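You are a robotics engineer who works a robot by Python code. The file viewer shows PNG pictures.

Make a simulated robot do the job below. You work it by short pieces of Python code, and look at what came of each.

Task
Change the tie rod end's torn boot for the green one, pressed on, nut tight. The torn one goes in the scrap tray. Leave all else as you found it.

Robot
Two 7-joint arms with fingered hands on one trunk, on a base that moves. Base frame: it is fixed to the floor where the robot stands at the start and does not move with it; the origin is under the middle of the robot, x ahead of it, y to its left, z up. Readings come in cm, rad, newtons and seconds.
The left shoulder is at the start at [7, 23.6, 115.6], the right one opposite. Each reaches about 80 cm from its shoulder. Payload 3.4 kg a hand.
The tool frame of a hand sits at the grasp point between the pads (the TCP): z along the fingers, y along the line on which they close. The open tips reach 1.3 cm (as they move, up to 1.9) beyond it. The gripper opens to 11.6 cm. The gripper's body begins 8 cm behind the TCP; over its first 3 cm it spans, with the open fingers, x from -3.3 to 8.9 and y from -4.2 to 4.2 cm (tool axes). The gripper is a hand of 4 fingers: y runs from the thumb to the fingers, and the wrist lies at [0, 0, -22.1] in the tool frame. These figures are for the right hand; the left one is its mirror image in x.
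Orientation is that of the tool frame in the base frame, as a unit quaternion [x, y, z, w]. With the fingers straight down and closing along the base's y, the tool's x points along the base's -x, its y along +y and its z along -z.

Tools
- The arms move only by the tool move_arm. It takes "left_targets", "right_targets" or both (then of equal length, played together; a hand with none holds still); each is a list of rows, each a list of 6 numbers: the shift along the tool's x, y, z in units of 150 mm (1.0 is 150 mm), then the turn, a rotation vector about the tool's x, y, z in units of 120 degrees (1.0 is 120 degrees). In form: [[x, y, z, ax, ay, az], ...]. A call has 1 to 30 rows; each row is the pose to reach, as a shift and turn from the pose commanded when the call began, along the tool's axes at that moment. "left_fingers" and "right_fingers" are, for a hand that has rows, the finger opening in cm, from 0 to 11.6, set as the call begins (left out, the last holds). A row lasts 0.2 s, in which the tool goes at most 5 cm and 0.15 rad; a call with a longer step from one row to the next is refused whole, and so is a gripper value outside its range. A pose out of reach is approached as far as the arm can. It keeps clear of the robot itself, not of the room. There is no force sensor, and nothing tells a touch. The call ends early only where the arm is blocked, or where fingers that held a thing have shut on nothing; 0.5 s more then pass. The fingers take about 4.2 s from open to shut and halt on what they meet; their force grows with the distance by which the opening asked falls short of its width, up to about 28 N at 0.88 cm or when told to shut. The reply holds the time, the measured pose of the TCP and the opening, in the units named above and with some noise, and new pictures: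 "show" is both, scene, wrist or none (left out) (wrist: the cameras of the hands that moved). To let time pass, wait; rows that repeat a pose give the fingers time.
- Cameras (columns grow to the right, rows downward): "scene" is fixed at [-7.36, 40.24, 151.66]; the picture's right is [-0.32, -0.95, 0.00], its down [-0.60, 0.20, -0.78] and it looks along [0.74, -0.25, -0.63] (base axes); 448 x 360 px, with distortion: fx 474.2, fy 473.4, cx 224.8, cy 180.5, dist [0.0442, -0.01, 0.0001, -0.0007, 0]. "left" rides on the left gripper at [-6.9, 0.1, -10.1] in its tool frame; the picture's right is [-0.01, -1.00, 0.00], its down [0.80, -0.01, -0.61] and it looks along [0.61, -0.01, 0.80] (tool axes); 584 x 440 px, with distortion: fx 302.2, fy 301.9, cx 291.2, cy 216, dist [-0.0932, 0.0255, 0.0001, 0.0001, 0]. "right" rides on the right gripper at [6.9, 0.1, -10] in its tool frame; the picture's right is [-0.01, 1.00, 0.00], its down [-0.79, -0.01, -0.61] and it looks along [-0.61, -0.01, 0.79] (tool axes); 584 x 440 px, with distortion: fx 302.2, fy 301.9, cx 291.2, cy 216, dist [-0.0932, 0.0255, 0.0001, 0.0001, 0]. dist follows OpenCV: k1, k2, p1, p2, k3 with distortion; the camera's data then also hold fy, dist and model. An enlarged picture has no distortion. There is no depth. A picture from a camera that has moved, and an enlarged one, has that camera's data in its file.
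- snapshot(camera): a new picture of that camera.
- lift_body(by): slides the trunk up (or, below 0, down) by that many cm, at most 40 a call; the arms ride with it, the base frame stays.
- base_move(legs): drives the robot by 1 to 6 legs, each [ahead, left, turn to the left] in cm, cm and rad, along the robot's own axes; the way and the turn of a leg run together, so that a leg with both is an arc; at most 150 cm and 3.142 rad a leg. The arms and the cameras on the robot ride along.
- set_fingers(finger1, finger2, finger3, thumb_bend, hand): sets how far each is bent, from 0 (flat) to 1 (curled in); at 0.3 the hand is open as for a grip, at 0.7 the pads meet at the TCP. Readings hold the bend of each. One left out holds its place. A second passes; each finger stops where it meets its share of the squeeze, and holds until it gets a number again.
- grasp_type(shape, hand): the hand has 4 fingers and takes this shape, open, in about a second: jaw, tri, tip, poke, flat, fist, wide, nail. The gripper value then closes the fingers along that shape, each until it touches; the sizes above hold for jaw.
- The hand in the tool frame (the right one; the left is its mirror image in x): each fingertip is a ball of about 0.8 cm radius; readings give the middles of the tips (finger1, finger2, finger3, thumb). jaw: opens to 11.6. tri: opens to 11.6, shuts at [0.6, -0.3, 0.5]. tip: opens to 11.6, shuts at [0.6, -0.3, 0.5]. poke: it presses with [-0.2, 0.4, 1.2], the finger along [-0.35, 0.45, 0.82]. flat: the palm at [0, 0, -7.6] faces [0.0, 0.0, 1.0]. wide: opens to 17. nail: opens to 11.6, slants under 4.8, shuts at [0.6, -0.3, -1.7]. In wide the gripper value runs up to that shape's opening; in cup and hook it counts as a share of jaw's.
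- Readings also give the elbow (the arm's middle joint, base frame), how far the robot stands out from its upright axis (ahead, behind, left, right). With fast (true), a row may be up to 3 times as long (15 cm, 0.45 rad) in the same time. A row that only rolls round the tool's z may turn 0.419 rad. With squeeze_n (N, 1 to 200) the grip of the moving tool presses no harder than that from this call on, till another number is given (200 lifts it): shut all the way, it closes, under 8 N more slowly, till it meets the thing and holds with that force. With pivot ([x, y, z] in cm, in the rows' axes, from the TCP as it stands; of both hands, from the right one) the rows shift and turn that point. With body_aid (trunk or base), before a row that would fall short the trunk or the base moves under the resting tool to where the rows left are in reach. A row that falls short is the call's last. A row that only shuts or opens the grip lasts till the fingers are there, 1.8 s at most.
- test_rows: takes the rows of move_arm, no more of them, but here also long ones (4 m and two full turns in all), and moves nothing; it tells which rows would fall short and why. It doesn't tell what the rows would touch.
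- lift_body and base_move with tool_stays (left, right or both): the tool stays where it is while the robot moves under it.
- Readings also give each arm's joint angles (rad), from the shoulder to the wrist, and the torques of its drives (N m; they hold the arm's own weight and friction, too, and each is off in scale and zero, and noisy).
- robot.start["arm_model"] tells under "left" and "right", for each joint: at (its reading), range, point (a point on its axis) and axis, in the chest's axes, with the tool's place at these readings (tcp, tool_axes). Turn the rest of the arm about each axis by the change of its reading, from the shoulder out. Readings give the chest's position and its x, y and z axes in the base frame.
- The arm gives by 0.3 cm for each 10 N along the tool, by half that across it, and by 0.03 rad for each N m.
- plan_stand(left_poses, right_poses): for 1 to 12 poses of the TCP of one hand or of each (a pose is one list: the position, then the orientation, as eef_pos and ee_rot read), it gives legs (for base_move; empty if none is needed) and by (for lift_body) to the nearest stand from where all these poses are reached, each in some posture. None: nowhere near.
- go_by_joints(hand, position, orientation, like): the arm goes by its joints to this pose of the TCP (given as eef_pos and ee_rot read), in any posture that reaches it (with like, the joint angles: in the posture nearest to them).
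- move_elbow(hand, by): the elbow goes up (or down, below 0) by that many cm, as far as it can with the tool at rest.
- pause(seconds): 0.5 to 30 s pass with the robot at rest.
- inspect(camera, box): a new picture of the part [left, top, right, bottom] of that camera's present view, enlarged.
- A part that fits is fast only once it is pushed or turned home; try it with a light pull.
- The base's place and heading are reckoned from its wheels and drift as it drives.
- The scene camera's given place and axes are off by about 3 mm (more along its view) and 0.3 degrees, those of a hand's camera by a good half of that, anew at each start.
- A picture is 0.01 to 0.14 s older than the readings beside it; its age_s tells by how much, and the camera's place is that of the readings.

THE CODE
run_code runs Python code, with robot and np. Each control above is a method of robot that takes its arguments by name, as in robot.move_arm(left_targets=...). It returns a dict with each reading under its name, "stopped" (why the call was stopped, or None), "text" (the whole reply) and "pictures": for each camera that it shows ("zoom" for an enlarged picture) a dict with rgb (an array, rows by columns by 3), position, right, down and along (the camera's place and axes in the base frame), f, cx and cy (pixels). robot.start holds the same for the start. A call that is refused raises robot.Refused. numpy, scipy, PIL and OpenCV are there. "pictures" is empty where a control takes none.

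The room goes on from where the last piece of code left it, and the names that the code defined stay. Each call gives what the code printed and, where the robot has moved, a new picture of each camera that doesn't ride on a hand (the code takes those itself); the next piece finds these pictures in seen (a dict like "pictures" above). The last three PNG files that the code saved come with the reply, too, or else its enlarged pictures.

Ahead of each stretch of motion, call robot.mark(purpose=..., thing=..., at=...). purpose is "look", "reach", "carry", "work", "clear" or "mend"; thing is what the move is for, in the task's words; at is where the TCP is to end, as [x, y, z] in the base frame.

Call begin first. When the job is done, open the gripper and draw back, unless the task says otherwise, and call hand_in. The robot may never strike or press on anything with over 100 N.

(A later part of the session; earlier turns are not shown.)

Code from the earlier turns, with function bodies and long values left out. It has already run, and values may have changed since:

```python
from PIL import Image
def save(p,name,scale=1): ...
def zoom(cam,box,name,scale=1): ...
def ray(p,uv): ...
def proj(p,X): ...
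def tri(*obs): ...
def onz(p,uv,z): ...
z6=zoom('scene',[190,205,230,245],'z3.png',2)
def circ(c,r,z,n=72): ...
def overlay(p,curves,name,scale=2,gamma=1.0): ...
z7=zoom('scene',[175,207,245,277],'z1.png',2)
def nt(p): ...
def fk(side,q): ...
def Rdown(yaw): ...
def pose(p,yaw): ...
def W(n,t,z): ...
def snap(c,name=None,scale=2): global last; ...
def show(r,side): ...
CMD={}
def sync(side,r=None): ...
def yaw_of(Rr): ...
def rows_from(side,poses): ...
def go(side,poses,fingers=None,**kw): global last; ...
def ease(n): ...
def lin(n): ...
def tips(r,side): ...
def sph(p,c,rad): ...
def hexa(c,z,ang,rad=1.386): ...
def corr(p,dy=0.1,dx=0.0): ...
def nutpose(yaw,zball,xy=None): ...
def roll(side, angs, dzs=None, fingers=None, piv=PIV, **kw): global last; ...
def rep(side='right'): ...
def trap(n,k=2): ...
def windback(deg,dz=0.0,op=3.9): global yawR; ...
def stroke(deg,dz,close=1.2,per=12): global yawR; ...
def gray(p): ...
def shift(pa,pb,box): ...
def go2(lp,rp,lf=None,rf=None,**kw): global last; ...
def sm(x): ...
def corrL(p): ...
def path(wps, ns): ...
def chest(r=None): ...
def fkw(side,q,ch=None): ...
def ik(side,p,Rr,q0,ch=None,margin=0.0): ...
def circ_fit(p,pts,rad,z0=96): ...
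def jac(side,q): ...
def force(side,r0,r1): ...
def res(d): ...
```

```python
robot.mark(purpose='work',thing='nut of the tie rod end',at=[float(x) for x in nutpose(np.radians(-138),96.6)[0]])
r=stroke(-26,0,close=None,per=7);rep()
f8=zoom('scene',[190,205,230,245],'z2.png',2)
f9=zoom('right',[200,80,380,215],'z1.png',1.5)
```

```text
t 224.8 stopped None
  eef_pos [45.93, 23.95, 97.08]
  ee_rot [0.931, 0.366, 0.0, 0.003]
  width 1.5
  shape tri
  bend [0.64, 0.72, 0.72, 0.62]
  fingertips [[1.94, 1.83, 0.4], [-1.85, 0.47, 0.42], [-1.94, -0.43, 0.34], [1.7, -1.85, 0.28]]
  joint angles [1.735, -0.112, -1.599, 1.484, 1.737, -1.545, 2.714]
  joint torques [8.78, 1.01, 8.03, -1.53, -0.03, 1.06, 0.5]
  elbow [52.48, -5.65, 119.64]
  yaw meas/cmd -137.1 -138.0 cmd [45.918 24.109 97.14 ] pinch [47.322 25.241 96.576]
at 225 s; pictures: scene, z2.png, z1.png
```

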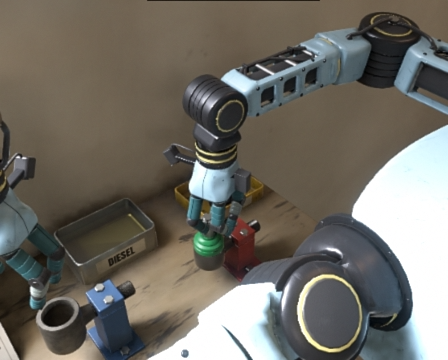

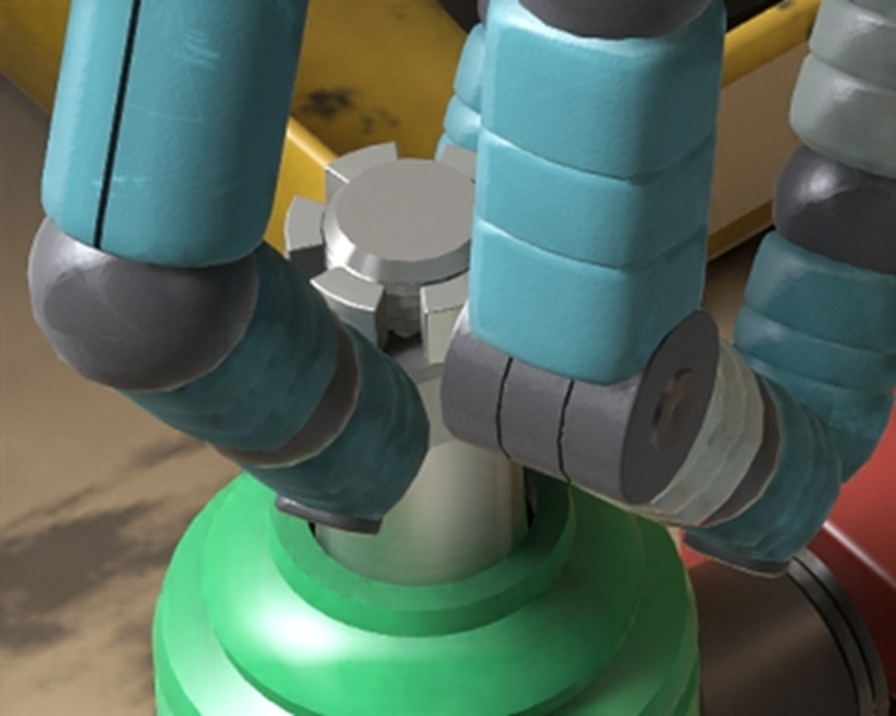

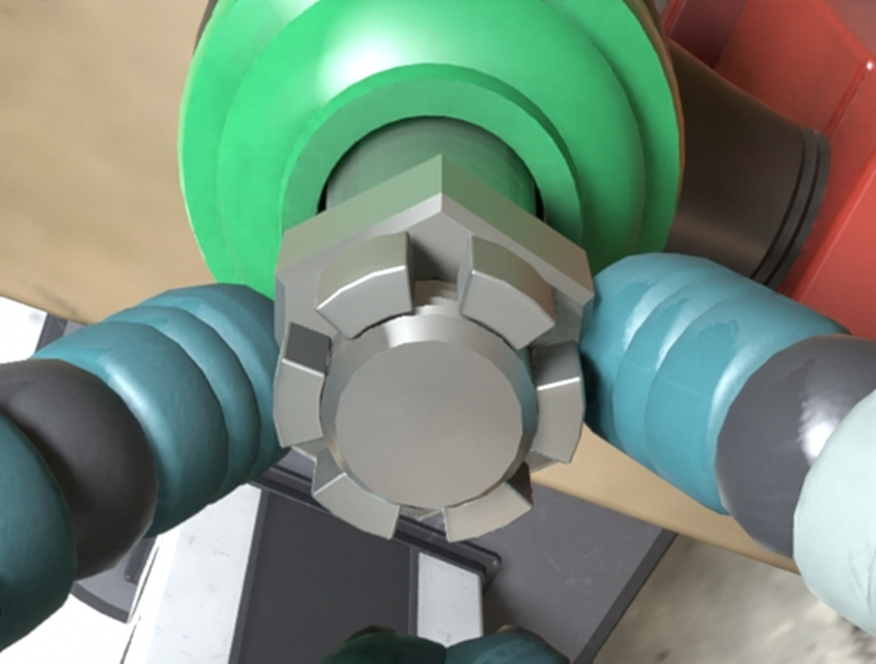

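```python
p0,R0=CMD['right'];y0=yaw_of(R0);end=W(50,-8,108)
P=[(p0,R0)]+path([[*p0,y0],[p0[0],p0[1],102,y0],[*end,y0]],[3,6])
tt=robot.test_rows(right_targets=rows_from('right',P))['text'];print(tt)
assert tt.startswith('every')
robot.mark(purpose='clear',thing='nut of the tie rod end',at=[float(x) for x in end])
r=go('right',P,7.0);show(r,'right')
g1=zoom('scene',[190,205,230,245],'z1.png',1)
Image.fromarray(np.hstack([np.asarray(z6['rgb'])[:,60:360],np.asarray(g1['rgb'])[:,60:360]]).astype(np.uint8)).resize((1200,716),Image.LANCZOS).save('z1.png')
g2=zoom('scene',[175,207,245,277],'z2.png',1)
Image.fromarray(np.hstack([np.asarray(z7['rgb'])[:,80:380],np.asarray(g2['rgb'])[:,80:380]]).astype(np.uint8)).resize((1200,716),Image.LANCZOS).save('z2.png')
g3=snap('scene','z3.png',2)
```

```text
max step 4.2 0.0 9
every row is in reach
right fingertips at the last pose, as now bent (base frame): [[52.5, 9.0, 107.6], [48.8, 7.4, 107.6], [48.2, 8.1, 107.6], [49.9, 11.5, 107.7]]
t 228.2 stopped None
  eef_pos [49.83, 8.9, 107.89]
  ee_rot [0.934, 0.358, -0.001, 0.0]
  width 6.99
  shape tri
  bend [0.46, 0.46, 0.46, 0.46]
  fingertips [[1.87, 4.44, 0.48], [-1.93, 4.35, 0.54], [-1.84, -4.34, 0.47], [1.91, -4.39, 0.42]]
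  joint angles [1.927, 0.442, -1.445, 1.929, 1.97, -1.71, 2.674]
  joint torques [7.75, 0.28, 6.45, -1.69, 0.09, 0.03, -0.01]
  elbow [54.82, -20.64, 125.11]
at 228 s; pictures: scene, z1.png, z2.png, z3.png
```

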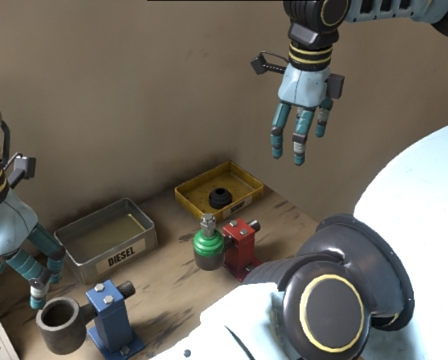

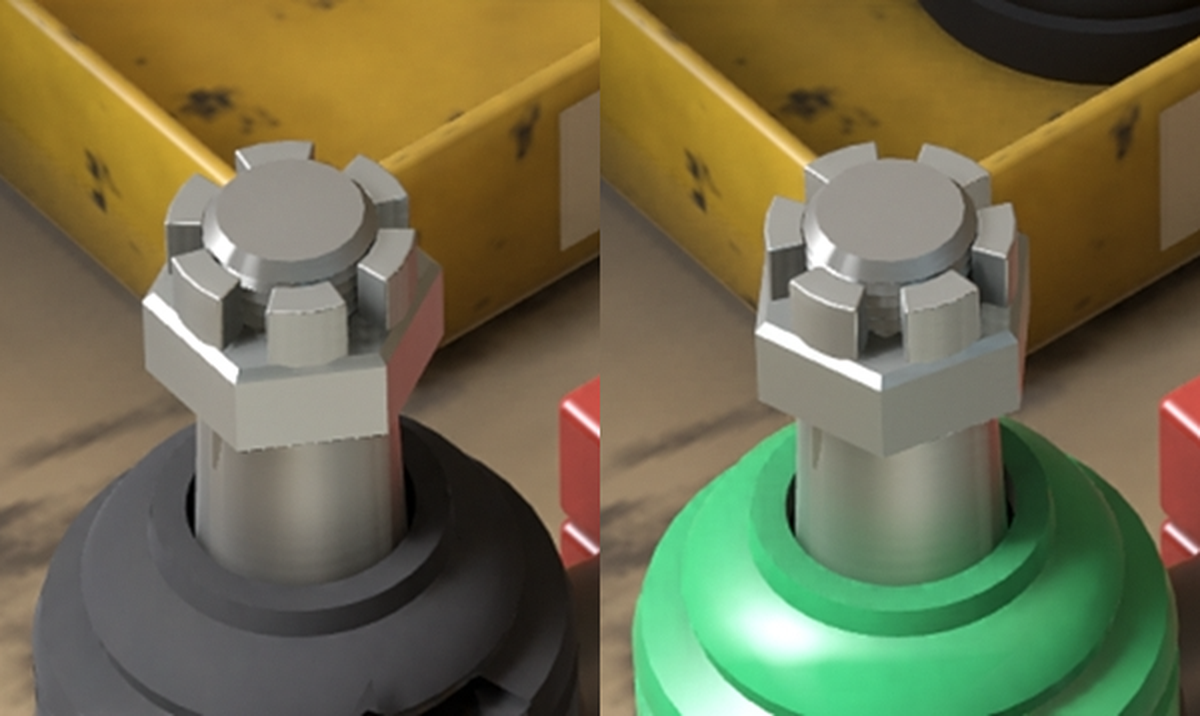

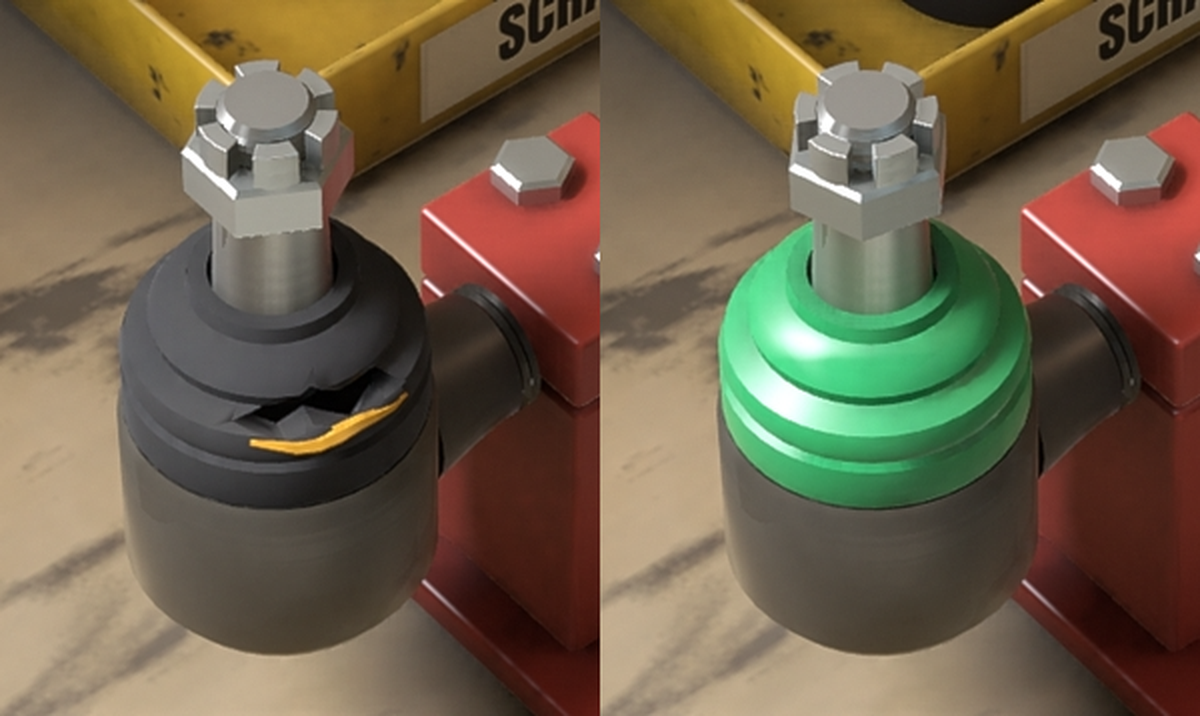

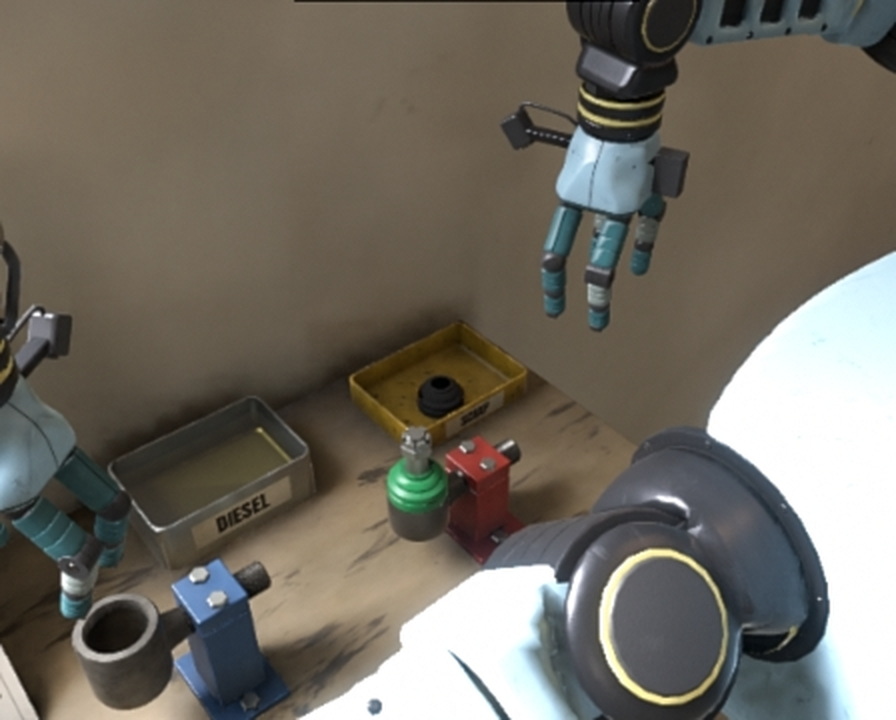

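```python
g4=snap('left','z1.png',1.5)
```

```text
at 228 s; pictures: z1.png
```

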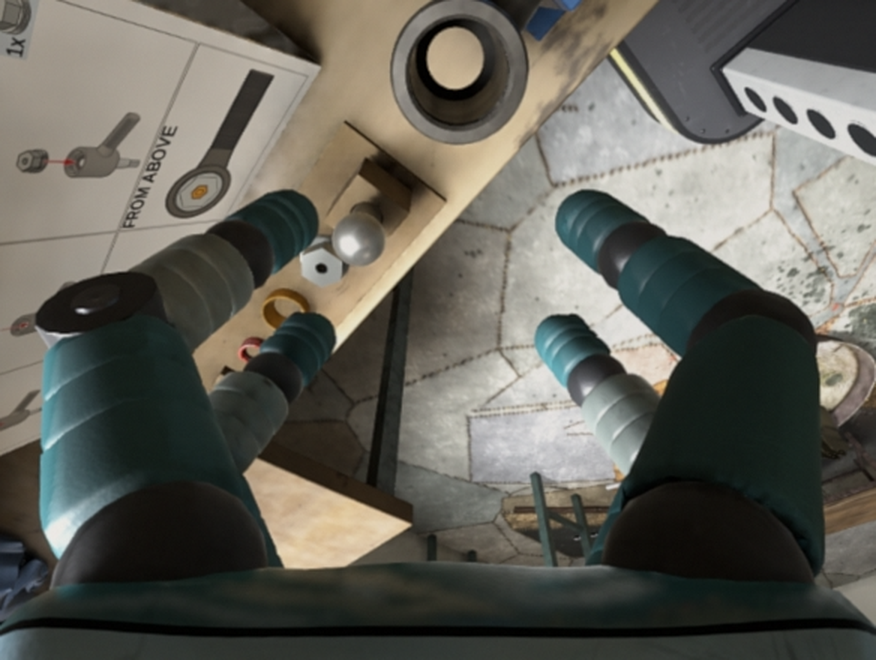

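Request:
hand_in()

```text
Handed in.
```

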